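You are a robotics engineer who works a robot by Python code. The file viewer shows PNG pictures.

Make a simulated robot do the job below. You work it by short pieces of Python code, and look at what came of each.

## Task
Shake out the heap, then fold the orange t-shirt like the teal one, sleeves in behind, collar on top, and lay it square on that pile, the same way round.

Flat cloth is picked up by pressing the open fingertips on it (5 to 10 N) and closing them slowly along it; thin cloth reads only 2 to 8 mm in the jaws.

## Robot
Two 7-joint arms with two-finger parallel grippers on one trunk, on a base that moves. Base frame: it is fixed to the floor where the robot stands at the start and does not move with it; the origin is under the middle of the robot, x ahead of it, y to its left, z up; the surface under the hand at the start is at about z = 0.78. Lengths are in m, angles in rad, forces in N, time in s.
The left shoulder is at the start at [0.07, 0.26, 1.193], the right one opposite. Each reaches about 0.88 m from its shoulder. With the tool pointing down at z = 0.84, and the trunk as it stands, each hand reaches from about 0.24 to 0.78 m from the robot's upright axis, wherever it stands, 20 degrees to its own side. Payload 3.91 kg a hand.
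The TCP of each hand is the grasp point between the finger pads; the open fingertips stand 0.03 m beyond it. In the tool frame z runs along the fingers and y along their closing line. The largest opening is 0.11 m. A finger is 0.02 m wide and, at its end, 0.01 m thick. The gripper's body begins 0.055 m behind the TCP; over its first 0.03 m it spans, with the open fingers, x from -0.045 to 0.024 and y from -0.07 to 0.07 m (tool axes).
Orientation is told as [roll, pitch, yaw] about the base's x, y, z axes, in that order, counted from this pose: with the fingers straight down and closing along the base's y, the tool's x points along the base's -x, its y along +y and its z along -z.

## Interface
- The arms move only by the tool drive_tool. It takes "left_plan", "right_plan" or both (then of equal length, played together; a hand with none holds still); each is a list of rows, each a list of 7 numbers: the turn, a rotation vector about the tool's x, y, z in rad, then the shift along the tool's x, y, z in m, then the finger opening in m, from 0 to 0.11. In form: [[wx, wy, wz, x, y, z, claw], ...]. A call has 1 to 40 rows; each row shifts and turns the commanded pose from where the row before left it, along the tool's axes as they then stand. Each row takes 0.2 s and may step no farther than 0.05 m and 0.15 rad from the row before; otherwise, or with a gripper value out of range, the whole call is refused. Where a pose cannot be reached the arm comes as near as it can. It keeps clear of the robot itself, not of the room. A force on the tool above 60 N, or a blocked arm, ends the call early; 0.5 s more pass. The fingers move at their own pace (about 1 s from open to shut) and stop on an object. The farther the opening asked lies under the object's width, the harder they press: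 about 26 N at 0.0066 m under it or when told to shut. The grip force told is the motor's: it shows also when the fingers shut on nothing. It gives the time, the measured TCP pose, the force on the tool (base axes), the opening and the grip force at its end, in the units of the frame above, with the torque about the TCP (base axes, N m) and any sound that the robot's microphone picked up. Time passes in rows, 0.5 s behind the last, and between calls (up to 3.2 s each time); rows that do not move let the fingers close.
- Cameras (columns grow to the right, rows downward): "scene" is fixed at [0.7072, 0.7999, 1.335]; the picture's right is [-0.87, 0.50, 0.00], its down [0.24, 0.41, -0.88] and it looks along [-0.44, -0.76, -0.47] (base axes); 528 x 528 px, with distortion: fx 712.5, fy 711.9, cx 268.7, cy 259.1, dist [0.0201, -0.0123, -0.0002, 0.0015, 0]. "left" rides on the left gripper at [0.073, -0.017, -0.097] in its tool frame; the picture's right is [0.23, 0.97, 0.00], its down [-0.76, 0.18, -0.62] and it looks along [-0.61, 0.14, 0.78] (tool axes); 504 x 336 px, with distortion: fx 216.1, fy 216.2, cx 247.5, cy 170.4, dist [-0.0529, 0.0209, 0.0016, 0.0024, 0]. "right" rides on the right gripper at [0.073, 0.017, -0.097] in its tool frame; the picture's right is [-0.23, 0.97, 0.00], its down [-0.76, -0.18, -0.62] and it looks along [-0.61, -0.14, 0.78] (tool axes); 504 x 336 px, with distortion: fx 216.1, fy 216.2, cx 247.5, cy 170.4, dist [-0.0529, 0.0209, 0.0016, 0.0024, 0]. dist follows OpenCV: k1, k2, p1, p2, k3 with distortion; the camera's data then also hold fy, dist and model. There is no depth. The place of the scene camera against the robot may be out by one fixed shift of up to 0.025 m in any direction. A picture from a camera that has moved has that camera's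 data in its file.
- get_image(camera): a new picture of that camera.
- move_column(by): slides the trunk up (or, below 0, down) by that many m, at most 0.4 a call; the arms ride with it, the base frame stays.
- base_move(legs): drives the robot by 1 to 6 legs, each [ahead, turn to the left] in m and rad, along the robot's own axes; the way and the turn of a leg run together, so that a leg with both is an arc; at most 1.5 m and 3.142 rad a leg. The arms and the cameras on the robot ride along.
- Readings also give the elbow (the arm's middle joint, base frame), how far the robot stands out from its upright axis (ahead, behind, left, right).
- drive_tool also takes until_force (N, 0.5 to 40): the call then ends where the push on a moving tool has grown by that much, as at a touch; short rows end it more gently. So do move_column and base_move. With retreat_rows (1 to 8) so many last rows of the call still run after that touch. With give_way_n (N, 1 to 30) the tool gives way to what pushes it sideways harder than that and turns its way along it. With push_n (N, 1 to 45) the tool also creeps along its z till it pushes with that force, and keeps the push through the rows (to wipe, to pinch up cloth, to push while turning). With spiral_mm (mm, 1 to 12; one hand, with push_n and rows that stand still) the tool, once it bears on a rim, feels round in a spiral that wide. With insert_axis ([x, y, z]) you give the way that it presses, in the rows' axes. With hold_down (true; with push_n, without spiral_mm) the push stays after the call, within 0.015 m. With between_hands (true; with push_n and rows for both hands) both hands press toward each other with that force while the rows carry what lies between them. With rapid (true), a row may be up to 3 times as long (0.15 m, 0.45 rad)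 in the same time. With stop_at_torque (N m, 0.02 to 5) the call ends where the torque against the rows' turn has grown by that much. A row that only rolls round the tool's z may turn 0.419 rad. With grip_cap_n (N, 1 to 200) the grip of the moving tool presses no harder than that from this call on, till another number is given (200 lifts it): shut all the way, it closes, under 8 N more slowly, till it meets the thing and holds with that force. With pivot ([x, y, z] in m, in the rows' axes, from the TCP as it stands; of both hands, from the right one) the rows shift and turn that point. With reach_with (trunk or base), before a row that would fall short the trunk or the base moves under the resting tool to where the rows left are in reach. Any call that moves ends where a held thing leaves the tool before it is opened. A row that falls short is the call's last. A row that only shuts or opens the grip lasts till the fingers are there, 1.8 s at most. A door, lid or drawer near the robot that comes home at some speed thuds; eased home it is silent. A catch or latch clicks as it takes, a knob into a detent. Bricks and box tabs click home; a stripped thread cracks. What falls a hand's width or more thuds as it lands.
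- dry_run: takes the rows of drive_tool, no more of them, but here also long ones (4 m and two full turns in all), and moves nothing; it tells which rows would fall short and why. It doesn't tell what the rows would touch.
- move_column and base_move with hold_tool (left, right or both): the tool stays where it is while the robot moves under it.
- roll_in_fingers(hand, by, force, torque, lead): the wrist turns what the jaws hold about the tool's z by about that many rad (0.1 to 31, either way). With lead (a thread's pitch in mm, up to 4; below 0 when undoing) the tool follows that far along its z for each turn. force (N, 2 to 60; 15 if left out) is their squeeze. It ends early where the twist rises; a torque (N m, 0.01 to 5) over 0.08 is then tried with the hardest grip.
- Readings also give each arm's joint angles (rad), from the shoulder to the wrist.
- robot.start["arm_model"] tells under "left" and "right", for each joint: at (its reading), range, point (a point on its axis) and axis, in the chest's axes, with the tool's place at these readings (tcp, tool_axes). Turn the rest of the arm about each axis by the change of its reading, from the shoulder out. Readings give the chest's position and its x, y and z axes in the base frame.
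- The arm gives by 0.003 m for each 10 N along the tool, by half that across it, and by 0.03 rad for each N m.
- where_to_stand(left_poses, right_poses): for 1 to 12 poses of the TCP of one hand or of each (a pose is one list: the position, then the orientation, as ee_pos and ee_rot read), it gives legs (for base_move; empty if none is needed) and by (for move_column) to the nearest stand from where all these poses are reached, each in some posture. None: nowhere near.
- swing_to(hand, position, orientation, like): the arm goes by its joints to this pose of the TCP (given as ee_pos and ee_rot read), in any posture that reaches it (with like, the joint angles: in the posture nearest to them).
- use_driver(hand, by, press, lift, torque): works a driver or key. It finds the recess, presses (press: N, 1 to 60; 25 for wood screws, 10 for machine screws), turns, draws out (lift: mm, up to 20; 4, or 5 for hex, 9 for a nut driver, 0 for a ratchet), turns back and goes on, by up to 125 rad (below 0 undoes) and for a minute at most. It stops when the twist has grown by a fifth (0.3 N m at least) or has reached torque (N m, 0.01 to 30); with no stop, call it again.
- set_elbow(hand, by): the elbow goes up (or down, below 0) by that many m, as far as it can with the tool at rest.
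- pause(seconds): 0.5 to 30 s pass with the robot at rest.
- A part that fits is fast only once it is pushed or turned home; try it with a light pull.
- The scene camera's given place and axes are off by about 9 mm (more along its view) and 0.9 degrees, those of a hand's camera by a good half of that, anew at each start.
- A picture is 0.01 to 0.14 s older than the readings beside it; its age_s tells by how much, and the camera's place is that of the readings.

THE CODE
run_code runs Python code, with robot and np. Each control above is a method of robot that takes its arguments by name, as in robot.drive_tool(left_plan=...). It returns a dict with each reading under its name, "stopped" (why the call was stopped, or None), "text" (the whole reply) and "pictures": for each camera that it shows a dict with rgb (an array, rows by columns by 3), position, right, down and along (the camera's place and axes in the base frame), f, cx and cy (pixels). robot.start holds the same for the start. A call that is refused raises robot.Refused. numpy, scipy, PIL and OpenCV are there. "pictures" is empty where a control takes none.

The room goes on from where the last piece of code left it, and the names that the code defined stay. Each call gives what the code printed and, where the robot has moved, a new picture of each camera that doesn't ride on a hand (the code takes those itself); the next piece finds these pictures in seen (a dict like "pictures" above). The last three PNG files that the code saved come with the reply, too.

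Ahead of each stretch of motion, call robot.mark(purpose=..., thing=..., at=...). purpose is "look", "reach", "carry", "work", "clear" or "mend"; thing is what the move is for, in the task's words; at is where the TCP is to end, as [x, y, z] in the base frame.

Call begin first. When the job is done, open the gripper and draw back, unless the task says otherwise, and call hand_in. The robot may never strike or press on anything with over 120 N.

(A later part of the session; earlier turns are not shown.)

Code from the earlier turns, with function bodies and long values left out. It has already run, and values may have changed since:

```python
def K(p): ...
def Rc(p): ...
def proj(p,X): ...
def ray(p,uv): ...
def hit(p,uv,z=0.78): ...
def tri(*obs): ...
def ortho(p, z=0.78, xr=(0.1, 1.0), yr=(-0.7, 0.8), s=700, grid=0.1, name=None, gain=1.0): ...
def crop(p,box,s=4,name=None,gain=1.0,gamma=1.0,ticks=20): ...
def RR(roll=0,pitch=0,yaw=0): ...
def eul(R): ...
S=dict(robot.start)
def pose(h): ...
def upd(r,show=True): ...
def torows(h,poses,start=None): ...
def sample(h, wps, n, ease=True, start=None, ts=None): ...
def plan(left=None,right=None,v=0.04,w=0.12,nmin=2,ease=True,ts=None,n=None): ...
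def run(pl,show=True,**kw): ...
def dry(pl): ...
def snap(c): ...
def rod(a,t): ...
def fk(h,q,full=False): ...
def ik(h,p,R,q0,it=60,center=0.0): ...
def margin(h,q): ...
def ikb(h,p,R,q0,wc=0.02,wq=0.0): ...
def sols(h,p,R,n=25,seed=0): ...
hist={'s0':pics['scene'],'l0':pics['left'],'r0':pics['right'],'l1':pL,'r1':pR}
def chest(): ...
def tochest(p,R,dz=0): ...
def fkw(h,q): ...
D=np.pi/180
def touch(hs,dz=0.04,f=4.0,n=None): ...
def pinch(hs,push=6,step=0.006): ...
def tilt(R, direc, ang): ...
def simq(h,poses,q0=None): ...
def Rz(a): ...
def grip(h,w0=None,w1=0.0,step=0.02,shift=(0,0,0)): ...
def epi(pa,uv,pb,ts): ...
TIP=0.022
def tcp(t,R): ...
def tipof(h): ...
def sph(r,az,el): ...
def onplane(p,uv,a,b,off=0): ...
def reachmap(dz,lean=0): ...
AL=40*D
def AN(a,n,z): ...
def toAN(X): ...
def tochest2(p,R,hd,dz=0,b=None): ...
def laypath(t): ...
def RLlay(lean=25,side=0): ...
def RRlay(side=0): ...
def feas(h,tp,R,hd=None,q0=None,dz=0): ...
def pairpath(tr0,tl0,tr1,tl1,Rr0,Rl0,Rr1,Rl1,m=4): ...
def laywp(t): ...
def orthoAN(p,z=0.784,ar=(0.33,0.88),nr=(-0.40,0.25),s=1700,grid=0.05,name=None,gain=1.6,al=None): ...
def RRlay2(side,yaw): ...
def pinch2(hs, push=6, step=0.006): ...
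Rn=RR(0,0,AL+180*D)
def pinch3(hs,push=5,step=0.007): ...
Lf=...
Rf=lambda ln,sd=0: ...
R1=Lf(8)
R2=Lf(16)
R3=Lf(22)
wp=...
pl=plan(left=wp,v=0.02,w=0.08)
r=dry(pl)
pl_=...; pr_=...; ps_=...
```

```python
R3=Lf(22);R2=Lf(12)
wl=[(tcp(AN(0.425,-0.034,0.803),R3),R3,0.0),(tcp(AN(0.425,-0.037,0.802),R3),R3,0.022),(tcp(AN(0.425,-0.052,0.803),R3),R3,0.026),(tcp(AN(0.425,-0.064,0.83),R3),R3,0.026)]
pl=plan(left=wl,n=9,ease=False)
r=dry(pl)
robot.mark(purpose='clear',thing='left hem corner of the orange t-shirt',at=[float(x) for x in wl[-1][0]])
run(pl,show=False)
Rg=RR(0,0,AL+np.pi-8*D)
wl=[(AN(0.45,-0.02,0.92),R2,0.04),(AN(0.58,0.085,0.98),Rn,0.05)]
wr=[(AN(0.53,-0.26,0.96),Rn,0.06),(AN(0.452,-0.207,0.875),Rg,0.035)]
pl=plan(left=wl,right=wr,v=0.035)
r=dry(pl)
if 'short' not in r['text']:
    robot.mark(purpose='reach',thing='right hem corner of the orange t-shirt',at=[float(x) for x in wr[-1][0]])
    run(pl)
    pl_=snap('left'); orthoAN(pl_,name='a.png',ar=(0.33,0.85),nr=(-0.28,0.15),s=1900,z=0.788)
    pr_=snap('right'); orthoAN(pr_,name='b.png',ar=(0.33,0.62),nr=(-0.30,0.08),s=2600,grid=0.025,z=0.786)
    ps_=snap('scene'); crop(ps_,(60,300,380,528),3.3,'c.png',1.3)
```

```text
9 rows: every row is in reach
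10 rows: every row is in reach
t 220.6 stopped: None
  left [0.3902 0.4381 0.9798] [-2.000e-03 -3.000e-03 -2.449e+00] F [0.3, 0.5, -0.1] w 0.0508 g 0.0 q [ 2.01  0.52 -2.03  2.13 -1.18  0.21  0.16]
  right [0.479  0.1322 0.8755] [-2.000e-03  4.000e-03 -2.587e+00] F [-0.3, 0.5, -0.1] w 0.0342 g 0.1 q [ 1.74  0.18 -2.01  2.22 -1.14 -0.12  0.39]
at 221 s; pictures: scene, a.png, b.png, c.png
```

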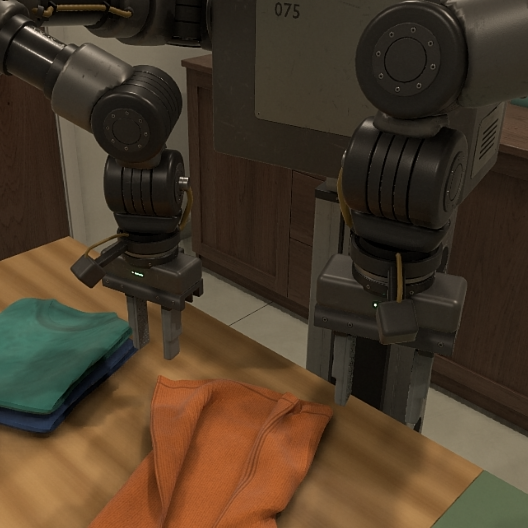

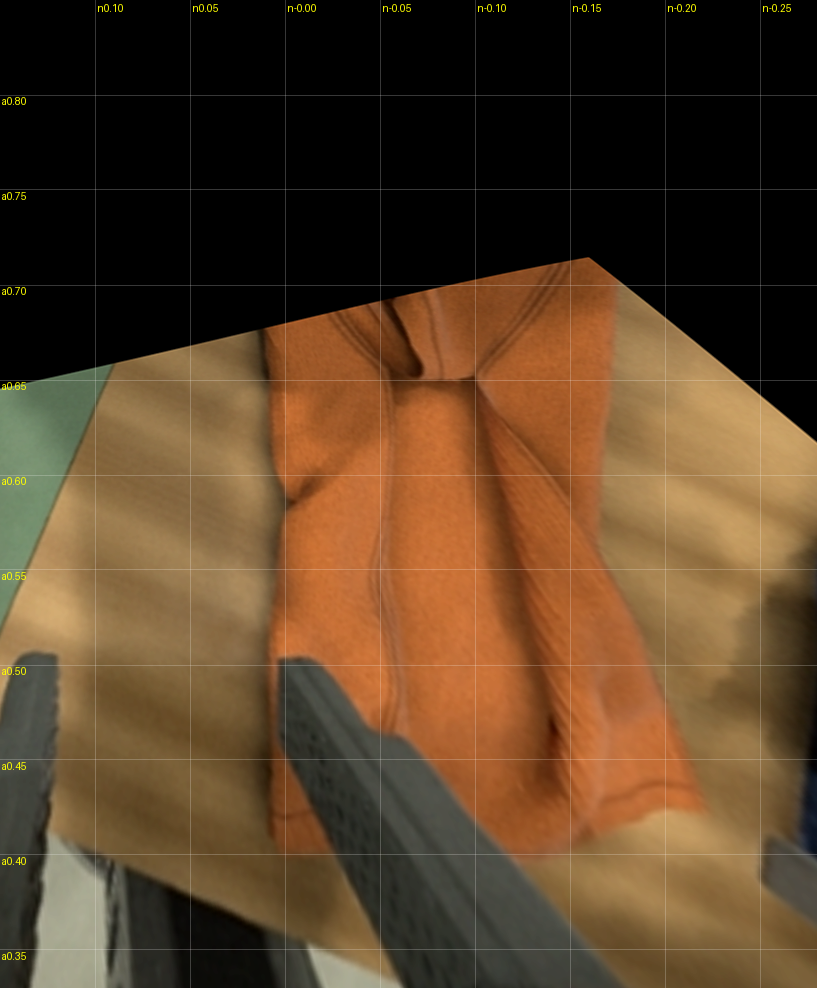

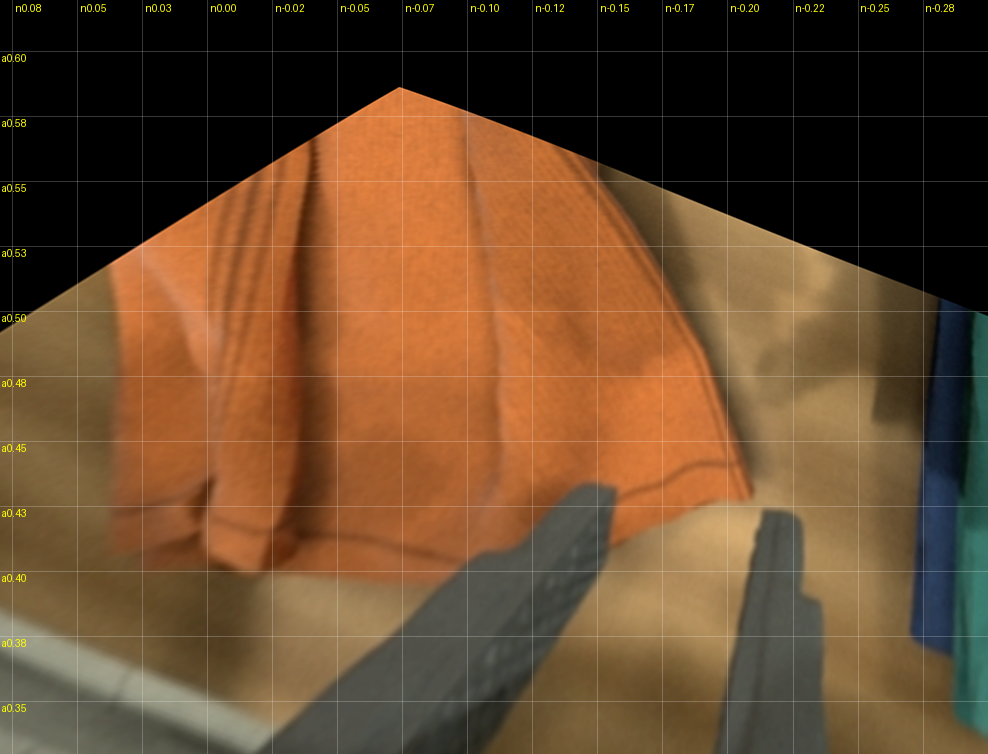

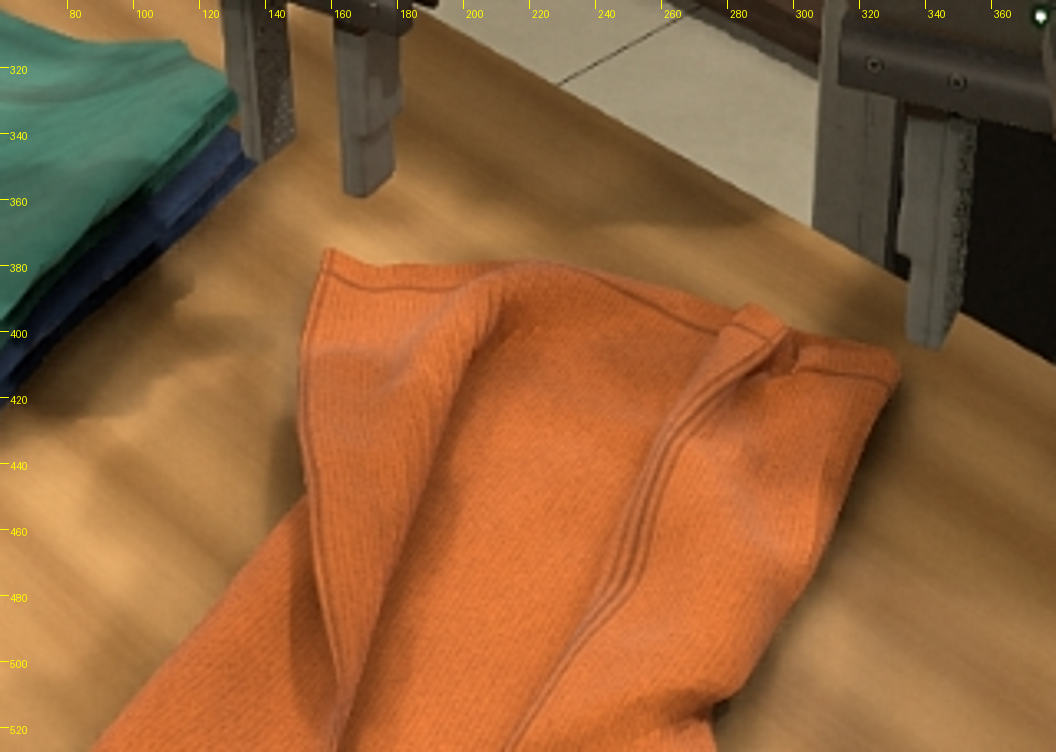

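```python
Rg=RR(0,0,AL+np.pi+6*D)
wr=[(AN(0.444,-0.200,0.828),Rg,0.035)]
robot.mark(purpose='reach',thing='right hem corner of the orange t-shirt',at=[float(x) for x in AN(0.444,-0.200,0.813)])
run(plan(right=wr,v=0.02),show=False)
r=touch(['right'],0.025)
pr_=snap('right'); crop(pr_,(120,20,420,240),3.5,'a.png',1.4)
ps_=snap('scene'); crop(ps_,(60,300,380,528),3.3,'c.png',1.3)
```

```text
t 223.4 stopped: stopped in row 5 (right hand): the force on the tool changed by as much as was asked; the commanded pose now lies on the row's line, as far along as the tool got
  left [0.3906 0.4383 0.9793] [-0.003 -0.003 -2.449] F [0.2, -0.1, -0.1] w 0.0508 g 0.0 q [ 2.01  0.52 -2.03  2.13 -1.18  0.21  0.16]
  right [0.4678 0.1319 0.8122] [ 0.    -0.007 -2.335] F [0.5, -0.3, 2.2] w 0.0342 g 0.1 q [ 1.59  0.13 -2.09  2.12 -1.12 -0.24  0.08]
at 224 s; pictures: scene, a.png, c.png
```

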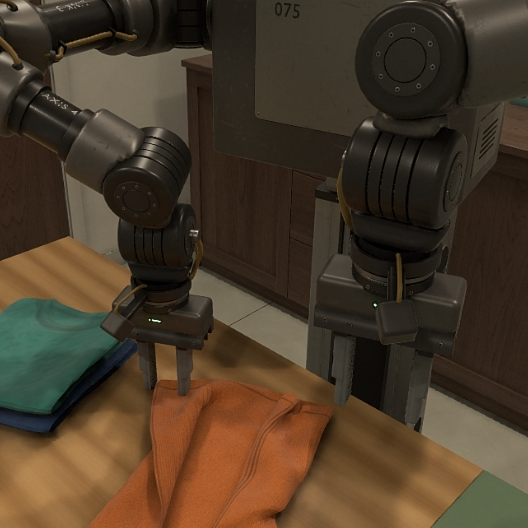

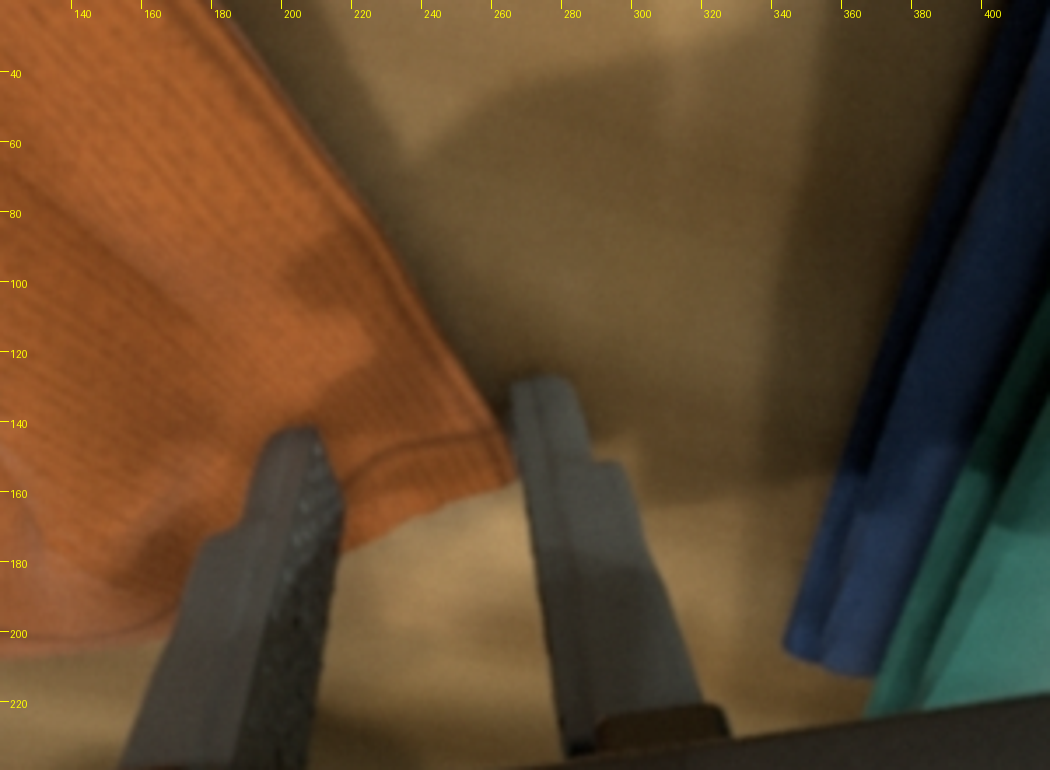

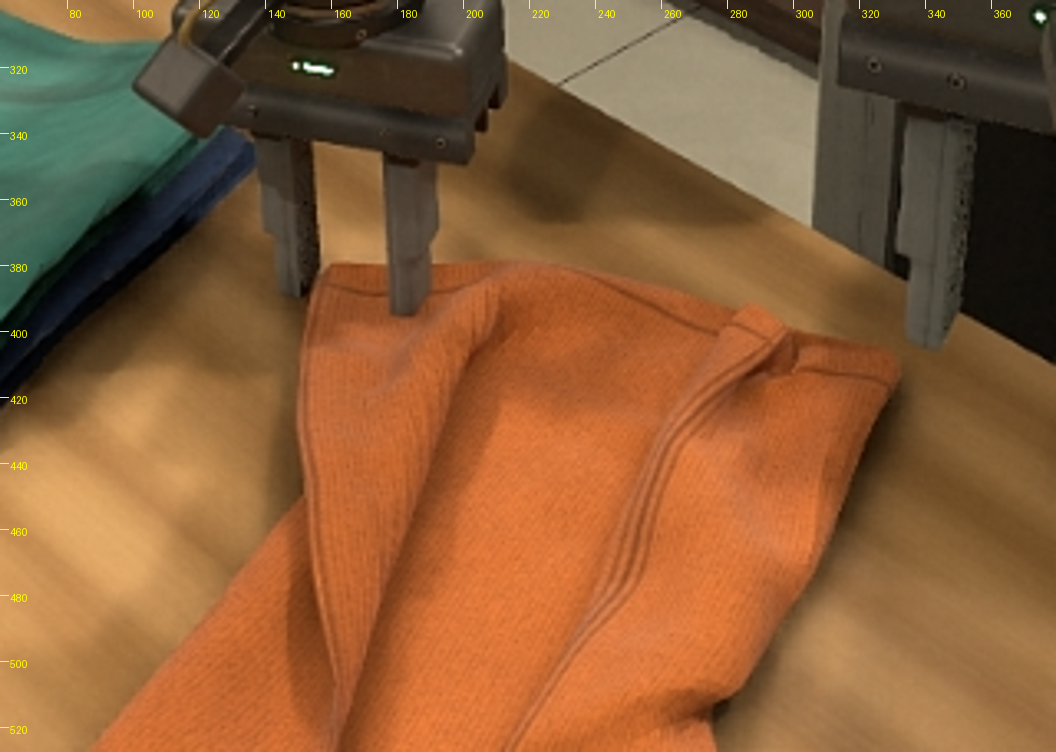

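```python
r=pinch3(['right'])
w=S['right_width']; g=S['right_finger_force']
if w>0.0015 and g>8:
    R1=Lf(-8);R2=Lf(-16);R3=Lf(-22)
    wp=[(tcp(AN(0.438,-0.205,0.826),R1),R1,0),(tcp(AN(0.430,-0.186,0.848),R2),R2,0),(tcp(AN(0.423,-0.152,0.835),R3),R3,0),(tcp(AN(0.421,-0.138,0.810),R3),R3,0)]
    pl=plan(right=wp,v=0.02,w=0.08)
    r=dry(pl)
    if 'short' not in r['text']:
        robot.mark(purpose='work',thing='right hem corner of the orange t-shirt',at=[float(x) for x in wp[-1][0]])
        run(pl)
pl_=snap('left'); orthoAN(pl_,name='a.png',ar=(0.33,0.72),nr=(-0.28,0.08),s=2400,z=0.788,grid=0.025)
pr_=snap('right'); crop(pr_,(0,0,504,336),2.2,'b.png',1.4)
ps_=snap('scene'); crop(ps_,(60,300,380,528),3.3,'c.png',1.3)
```

```text
t 225.8 stopped: None
  left [0.3903 0.4382 0.9796] [-2.000e-03 -3.000e-03 -2.449e+00] F [0.2, 0.0, -0.2] w 0.0508 g 0.1 q [ 2.01  0.52 -2.03  2.13 -1.18  0.21  0.16]
  right [0.468  0.1322 0.8122] [-5.000e-03 -2.000e-03 -2.334e+00] F [-0.6, 0.4, 3.4] w 0.0034 g 26.1 q [ 1.58  0.14 -2.09  2.12 -1.11 -0.25  0.08]
12 rows: every row is in reach
t 228.7 stopped: None
  left [0.3905 0.4386 0.9794] [-2.000e-03 -3.000e-03 -2.449e+00] F [0.1, 0.5, 0.4] w 0.0508 g 0.1 q [ 2.    0.52 -2.03  2.13 -1.18  0.2   0.16]
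  right [0.4065 0.1714 0.829 ] [ 0.386 -0.003 -2.447] F [0.3, 0.4, 0.1] w 0.0034 g 25.8 q [ 1.67 -0.38 -2.14  1.91 -1.31  0.09  0.5 ]
at 229 s; pictures: scene, a.png, b.png, c.png
```

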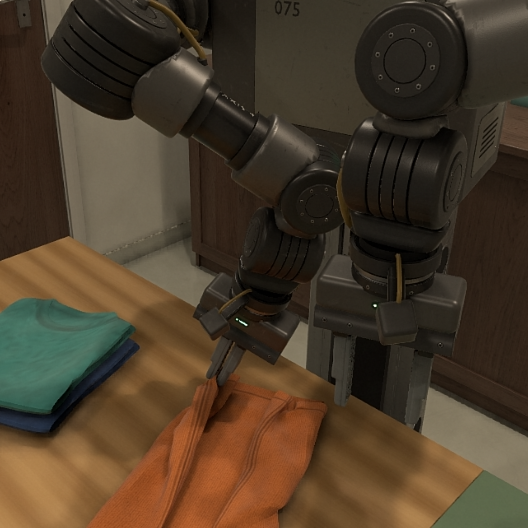

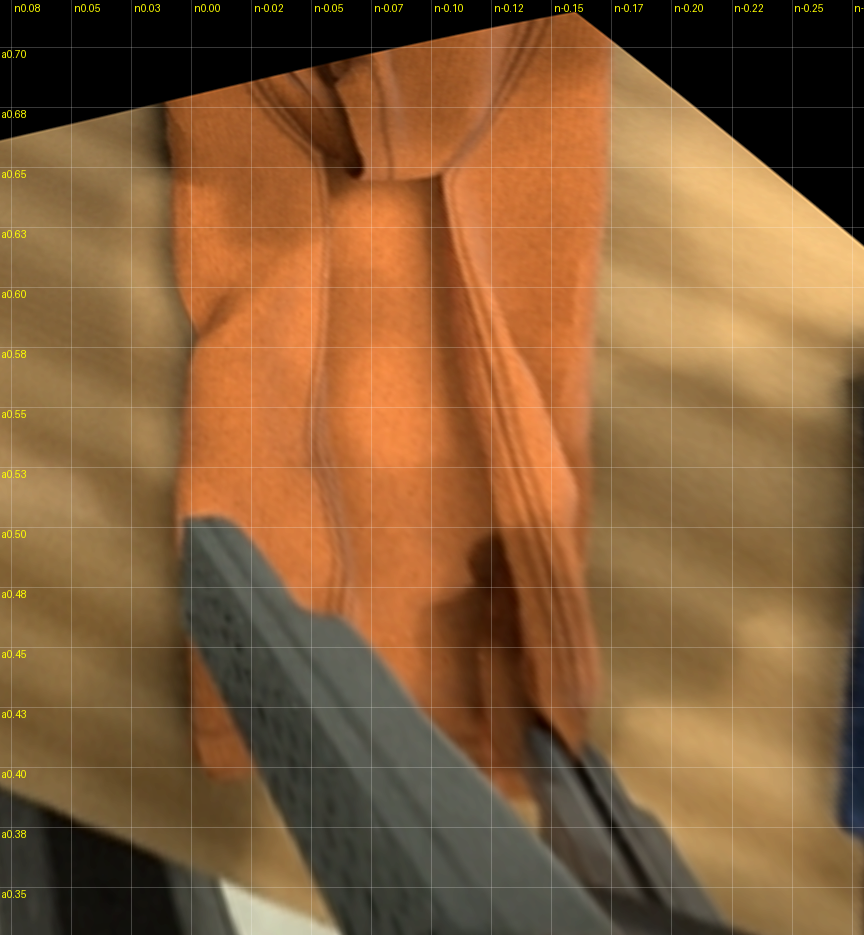

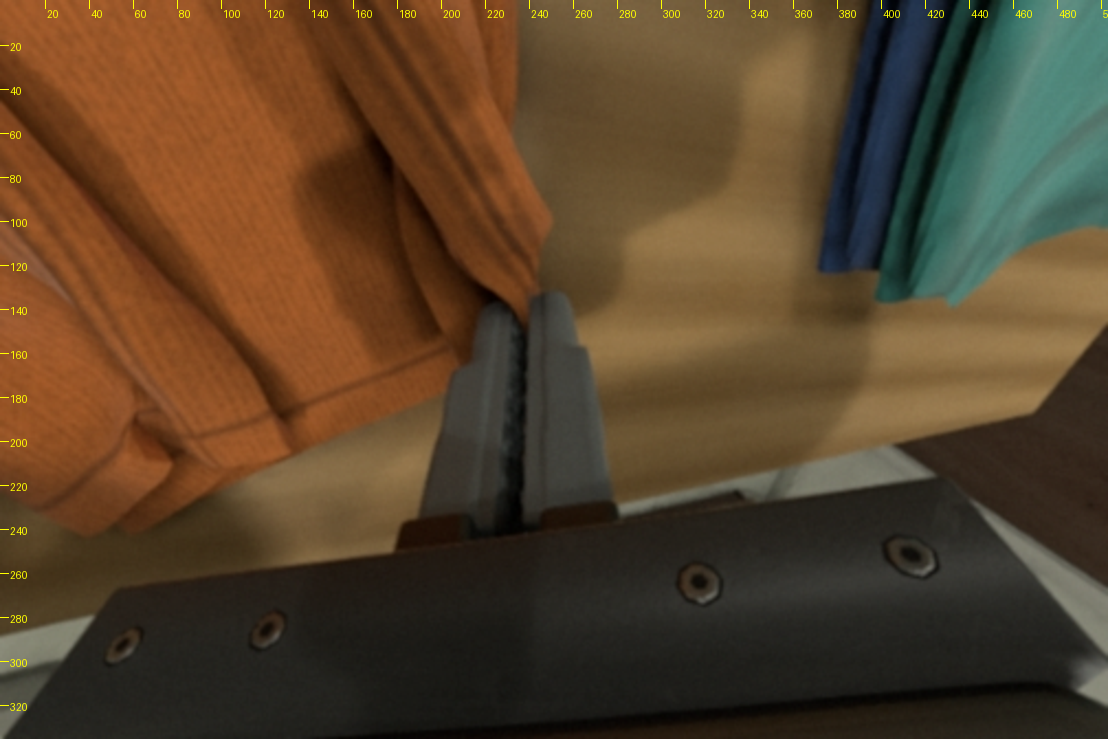

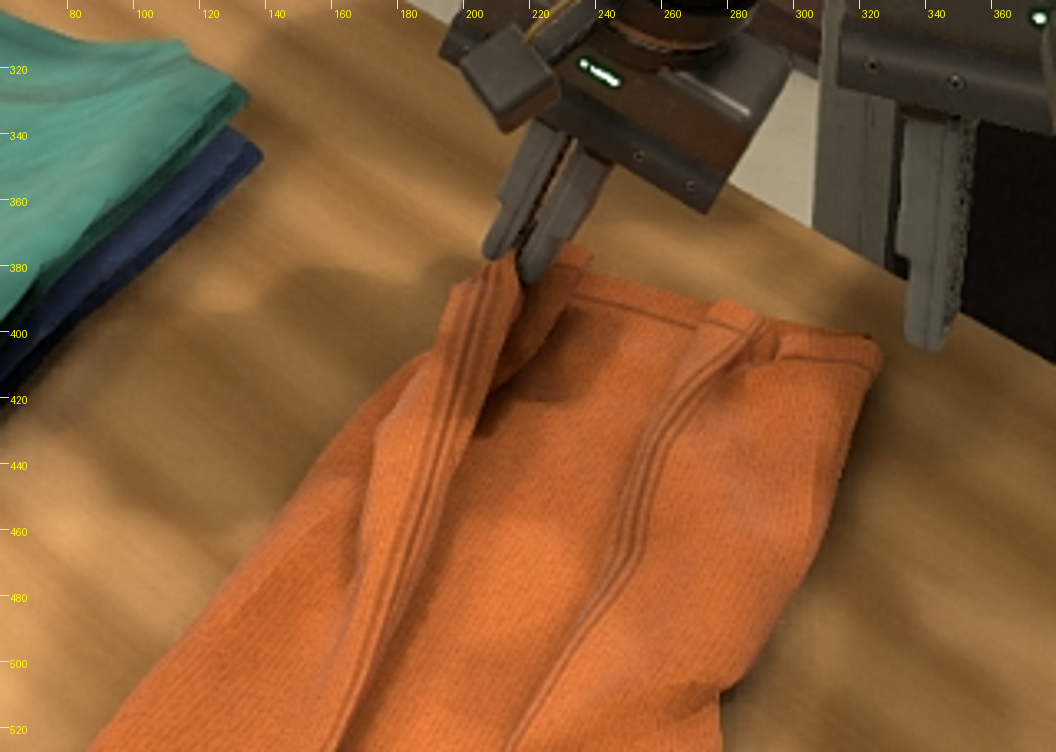

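```python
hist['c2l']=pl_; hist['c2r']=pr_; hist['c2s']=ps_
crop(ps_,(150,350,290,470),7,'a.png',1.6,0.85,ticks=10)
orthoAN(pr_,z=0.788,name='b.png',ar=(0.35,0.55),nr=(-0.25,0.03),s=3600,grid=0.025)
orthoAN(ps_,z=0.788,name='c.png',ar=(0.35,0.65),nr=(-0.25,0.03),s=3200,grid=0.025,gain=1.4)
print(toAN(tipof('right')))
```

```text
[ 0.42148041 -0.13827556  0.8086188 ]
at 229 s; pictures: a.png, b.png, c.png
```

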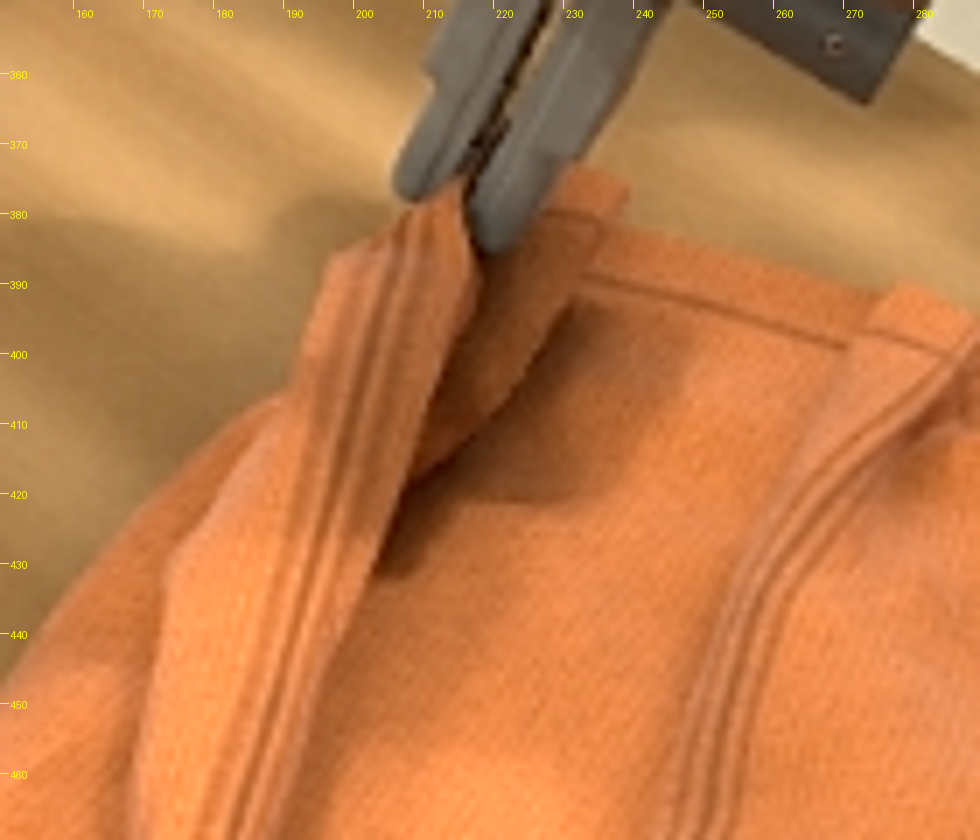

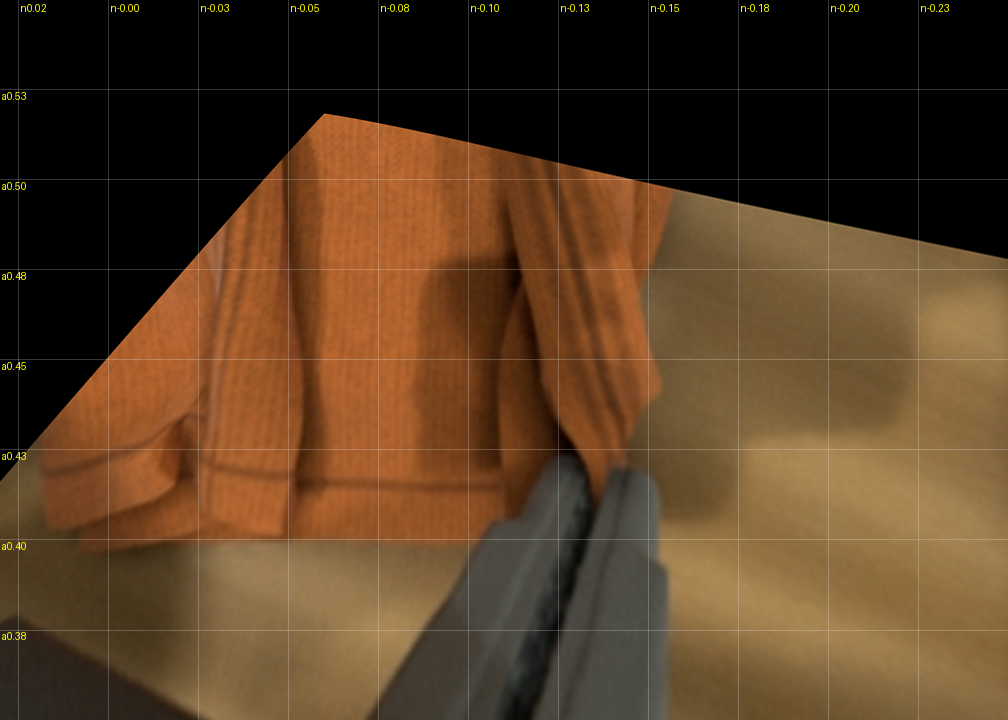

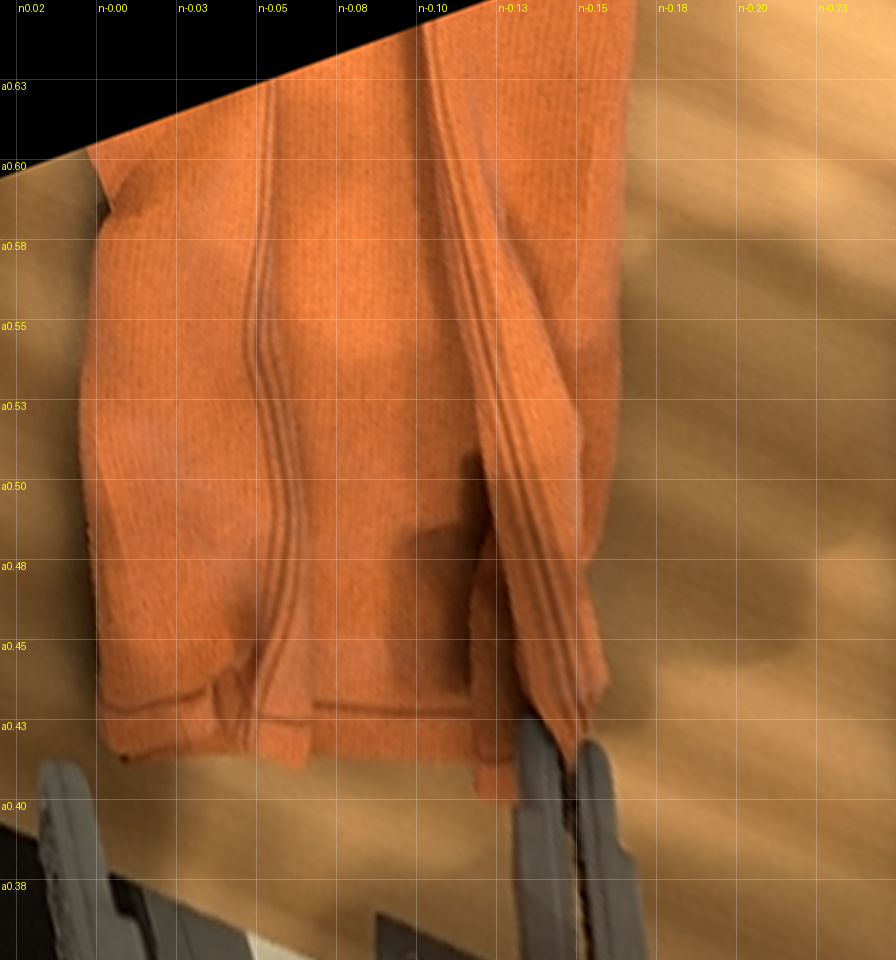

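```python
R2=Lf(-12);R1=Lf(-4)
wp=[(tcp(AN(0.428,-0.175,0.816),R2),R2,0),(tcp(AN(0.436,-0.214,0.803),R1),R1,0)]
pl=plan(right=wp,v=0.02,w=0.08)
r=dry(pl)
if 'short' not in r['text']:
    robot.mark(purpose='mend',thing='right hem corner of the orange t-shirt',at=[float(x) for x in wp[-1][0]])
    run(pl)
pl_=snap('left'); orthoAN(pl_,name='a.png',ar=(0.33,0.72),nr=(-0.28,0.08),s=2400,z=0.788,grid=0.025)
pr_=snap('right'); crop(pr_,(0,0,504,336),2.2,'b.png',1.4)
ps_=snap('scene'); crop(ps_,(60,300,380,528),3.3,'c.png',1.3)
```

```text
6 rows: every row is in reach
t 230.8 stopped: None
  left [0.3904 0.4385 0.9794] [-2.000e-03 -3.000e-03 -2.449e+00] F [0.3, 0.6, 0.2] w 0.0508 g 0.1 q [ 2.01  0.52 -2.03  2.13 -1.18  0.21  0.16]
  right [0.4701 0.1175 0.8246] [ 7.300e-02  2.000e-03 -2.443e+00] F [0.2, 0.7, 0.4] w 0.0034 g 26.1 q [ 1.67  0.07 -2.17  2.17 -1.09 -0.21  0.29]
at 231 s; pictures: scene, a.png, b.png, c.png
```

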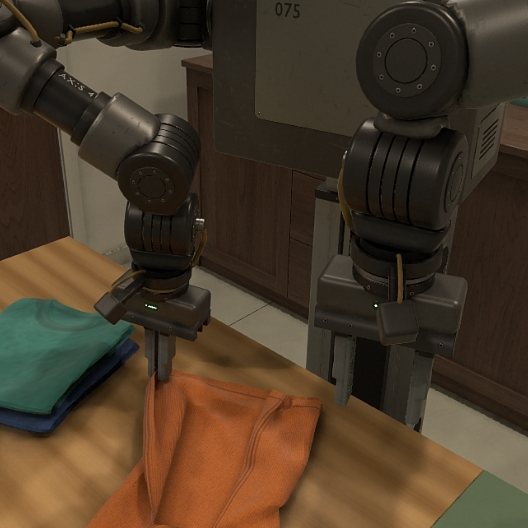

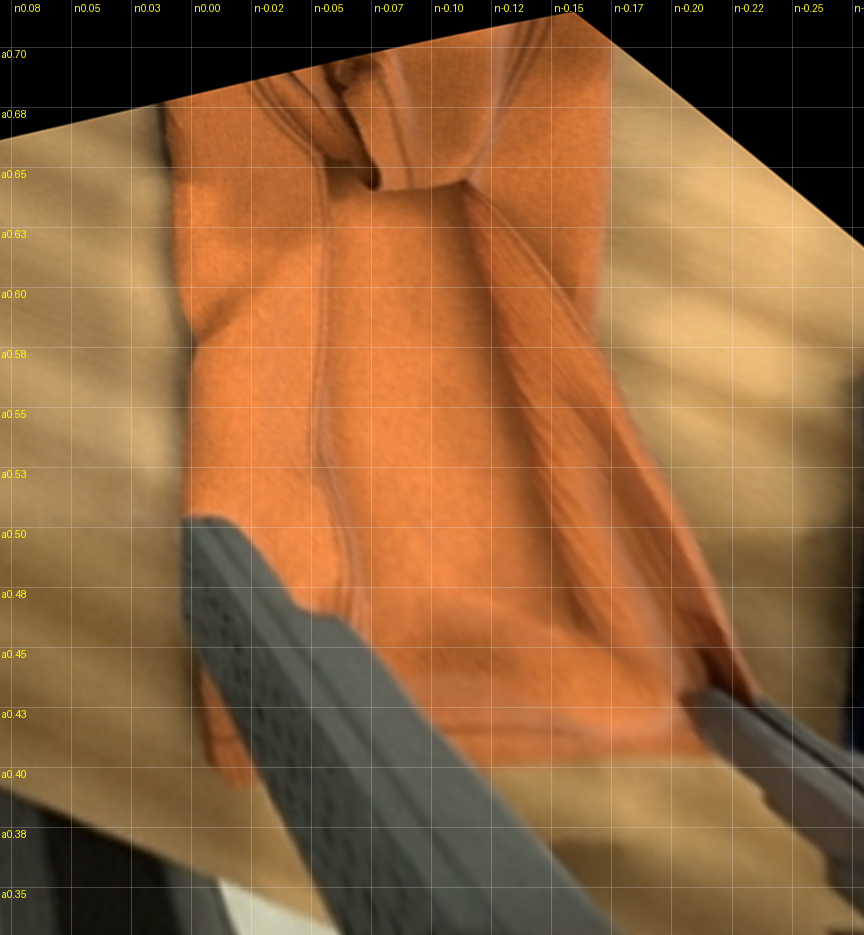

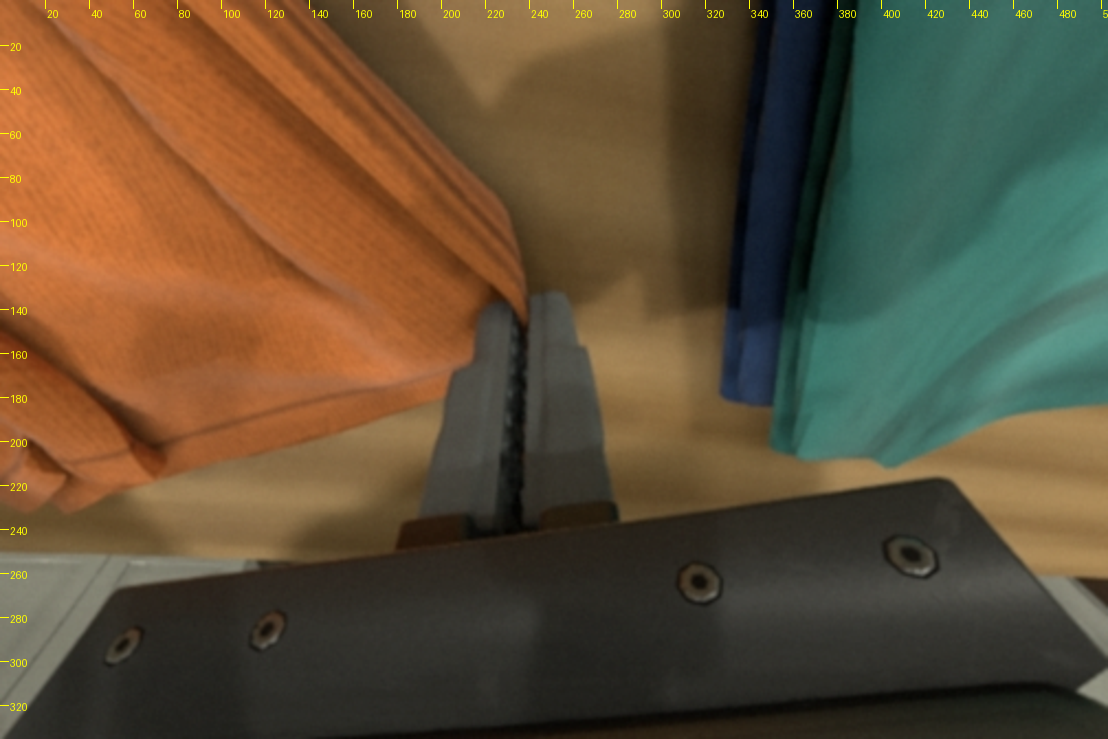

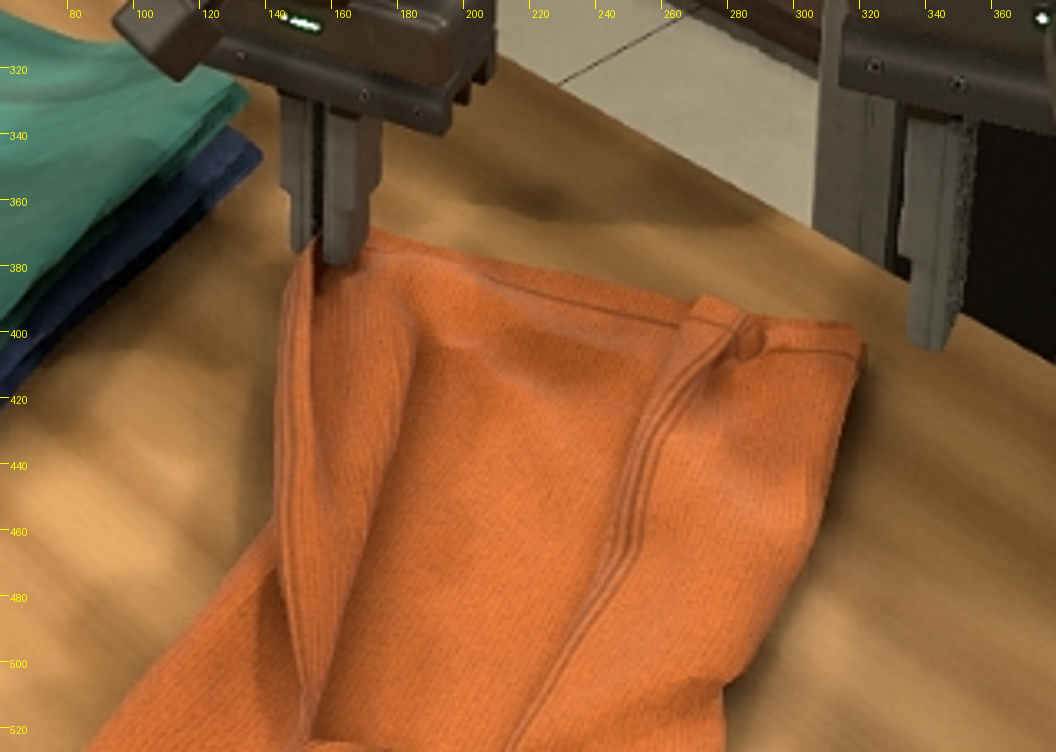

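```python
R1=Lf(-14);R2=Lf(-26);R3=Lf(-33)
wp=[(tcp(AN(0.432,-0.204,0.822),R1),R1,0),(tcp(AN(0.426,-0.178,0.838),R2),R2,0),(tcp(AN(0.421,-0.146,0.828),R3),R3,0)]
pl=plan(right=wp,v=0.02,w=0.08)
r=dry(pl)
if 'short' not in r['text']:
    robot.mark(purpose='work',thing='right hem corner of the orange t-shirt',at=[float(x) for x in wp[-1][0]])
    run(pl)
pl_=snap('left'); orthoAN(pl_,name='a.png',ar=(0.33,0.72),nr=(-0.28,0.08),s=2400,z=0.788,grid=0.025)
pr_=snap('right'); crop(pr_,(0,0,504,336),2.2,'b.png',1.4)
ps_=snap('scene'); crop(ps_,(60,300,380,528),3.3,'c.png',1.3)
```

```text
8 rows: right hand would fall short: row 8 (row 8: joint 2, 5 at its end (1 is at the shoulder); short by 0.015 m and 0.035 rad; the last pose is in reach with the trunk moved by -0.5 m; with reach_with the robot looks for a place from which the rows are in reach)
at 231 s; pictures: scene, a.png, b.png, c.png
```

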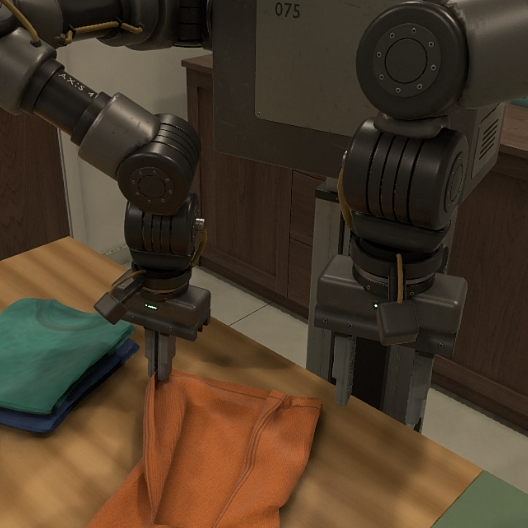

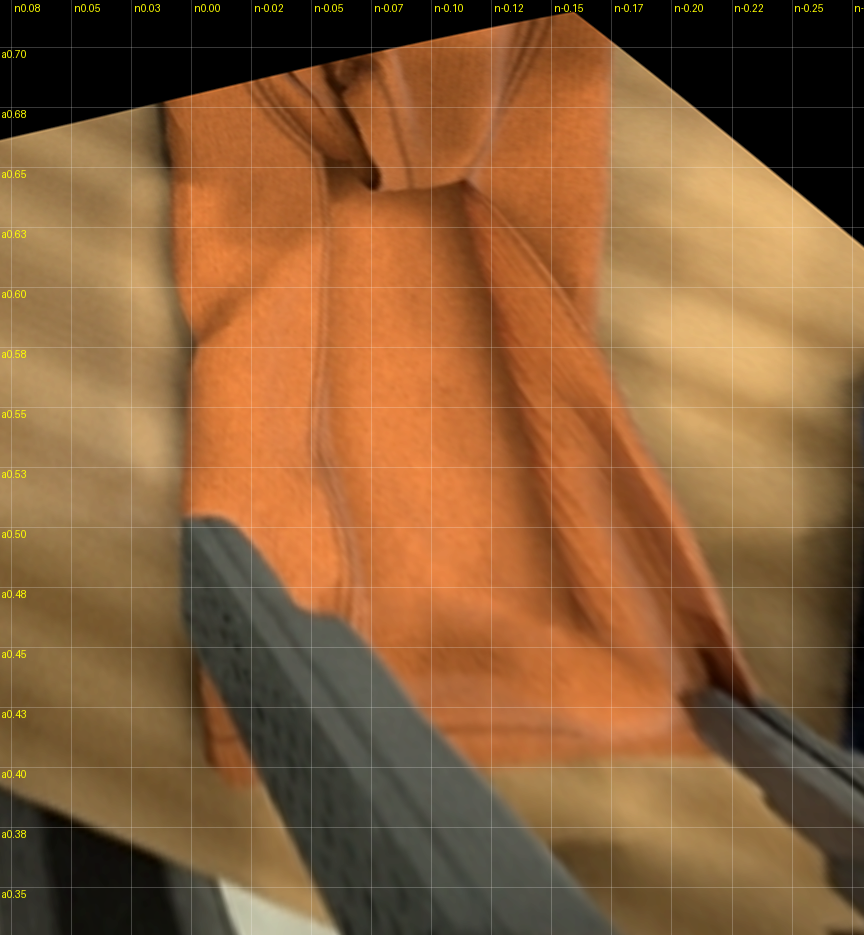

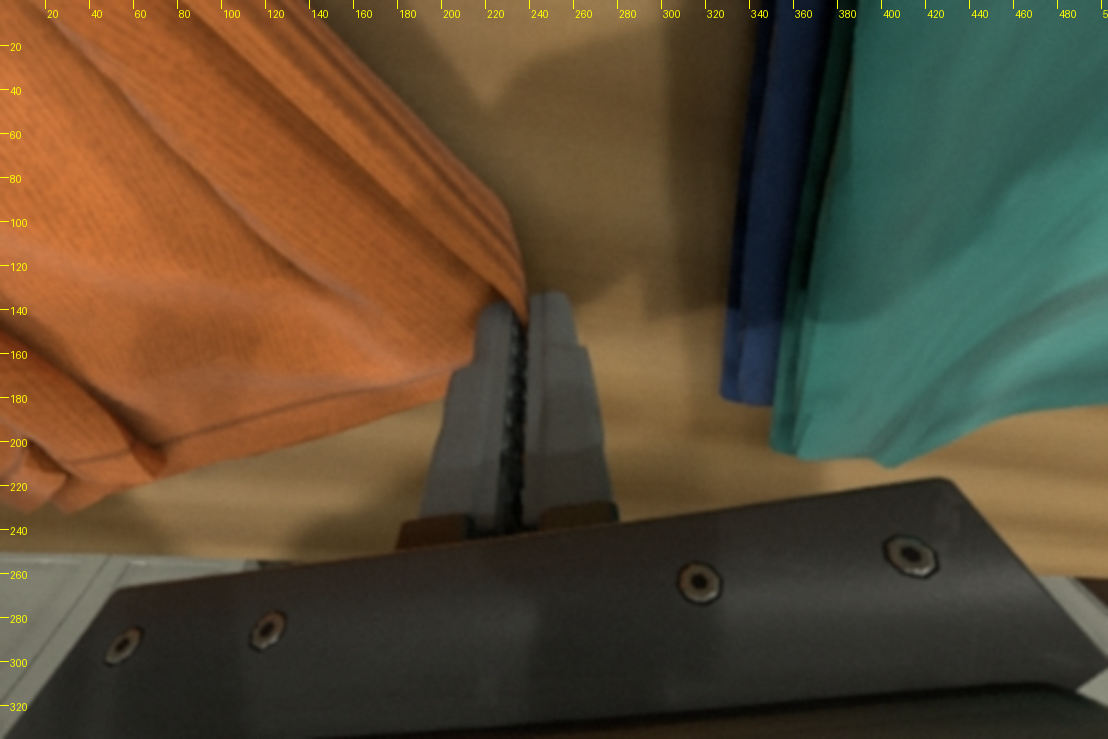

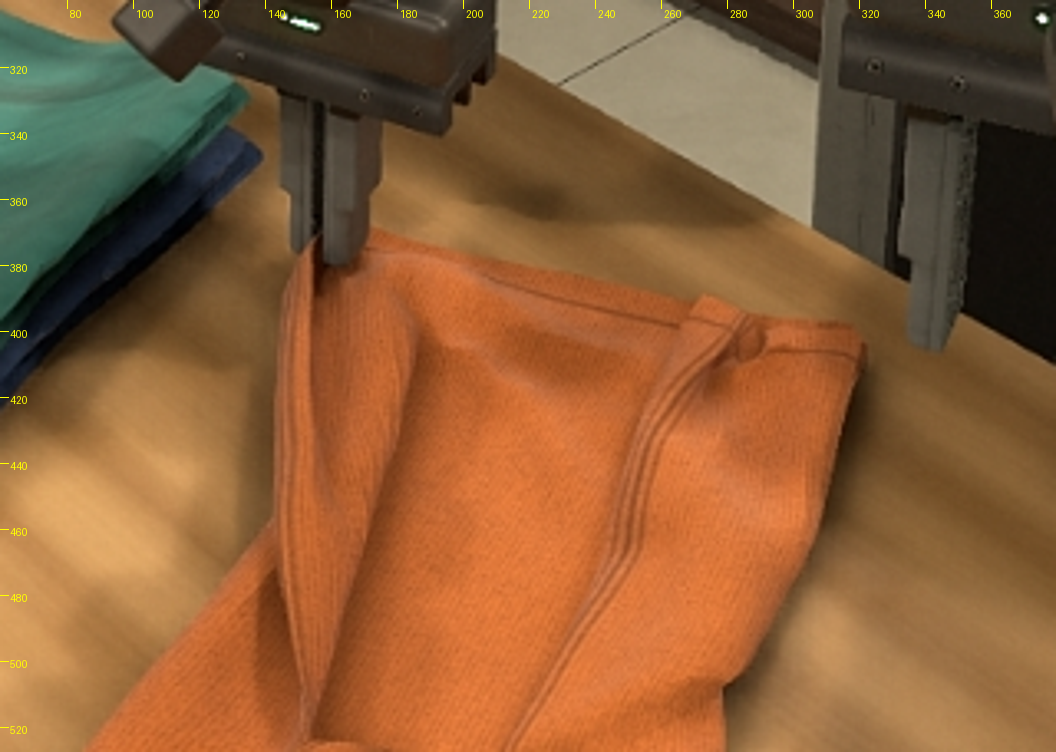

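```python
R1=Lf(-12);R2=Lf(-21);R3=Lf(-24)
wp=[(tcp(AN(0.432,-0.203,0.824),R1),R1,0),(tcp(AN(0.426,-0.172,0.842),R2),R2,0),(tcp(AN(0.421,-0.136,0.833),R3),R3,0)]
pl=plan(right=wp,v=0.02,w=0.08)
r=dry(pl)
if 'short' not in r['text']:
    robot.mark(purpose='work',thing='right hem corner of the orange t-shirt',at=[float(x) for x in wp[-1][0]])
    run(pl)
    pl_=snap('left'); orthoAN(pl_,name='a.png',ar=(0.33,0.72),nr=(-0.28,0.08),s=2400,z=0.788,grid=0.025)
    pr_=snap('right'); crop(pr_,(0,0,504,336),2.2,'b.png',1.4)
    ps_=snap('scene'); crop(ps_,(60,300,380,528),3.3,'c.png',1.3)
```

```text
7 rows: every row is in reach
t 232.7 stopped: None
  left [0.3905 0.4383 0.9795] [-0.003 -0.003 -2.449] F [0.6, 0.3, -0.1] w 0.0508 g 0.0 q [ 2.01  0.52 -2.03  2.13 -1.18  0.21  0.16]
  right [0.4044 0.1724 0.8536] [ 0.415 -0.003 -2.443] F [0.7, 0.2, 0.2] w 0.0034 g 25.6 q [ 1.74 -0.4  -2.1   1.94 -1.32  0.16  0.52]
at 233 s; pictures: scene, a.png, b.png, c.png
```

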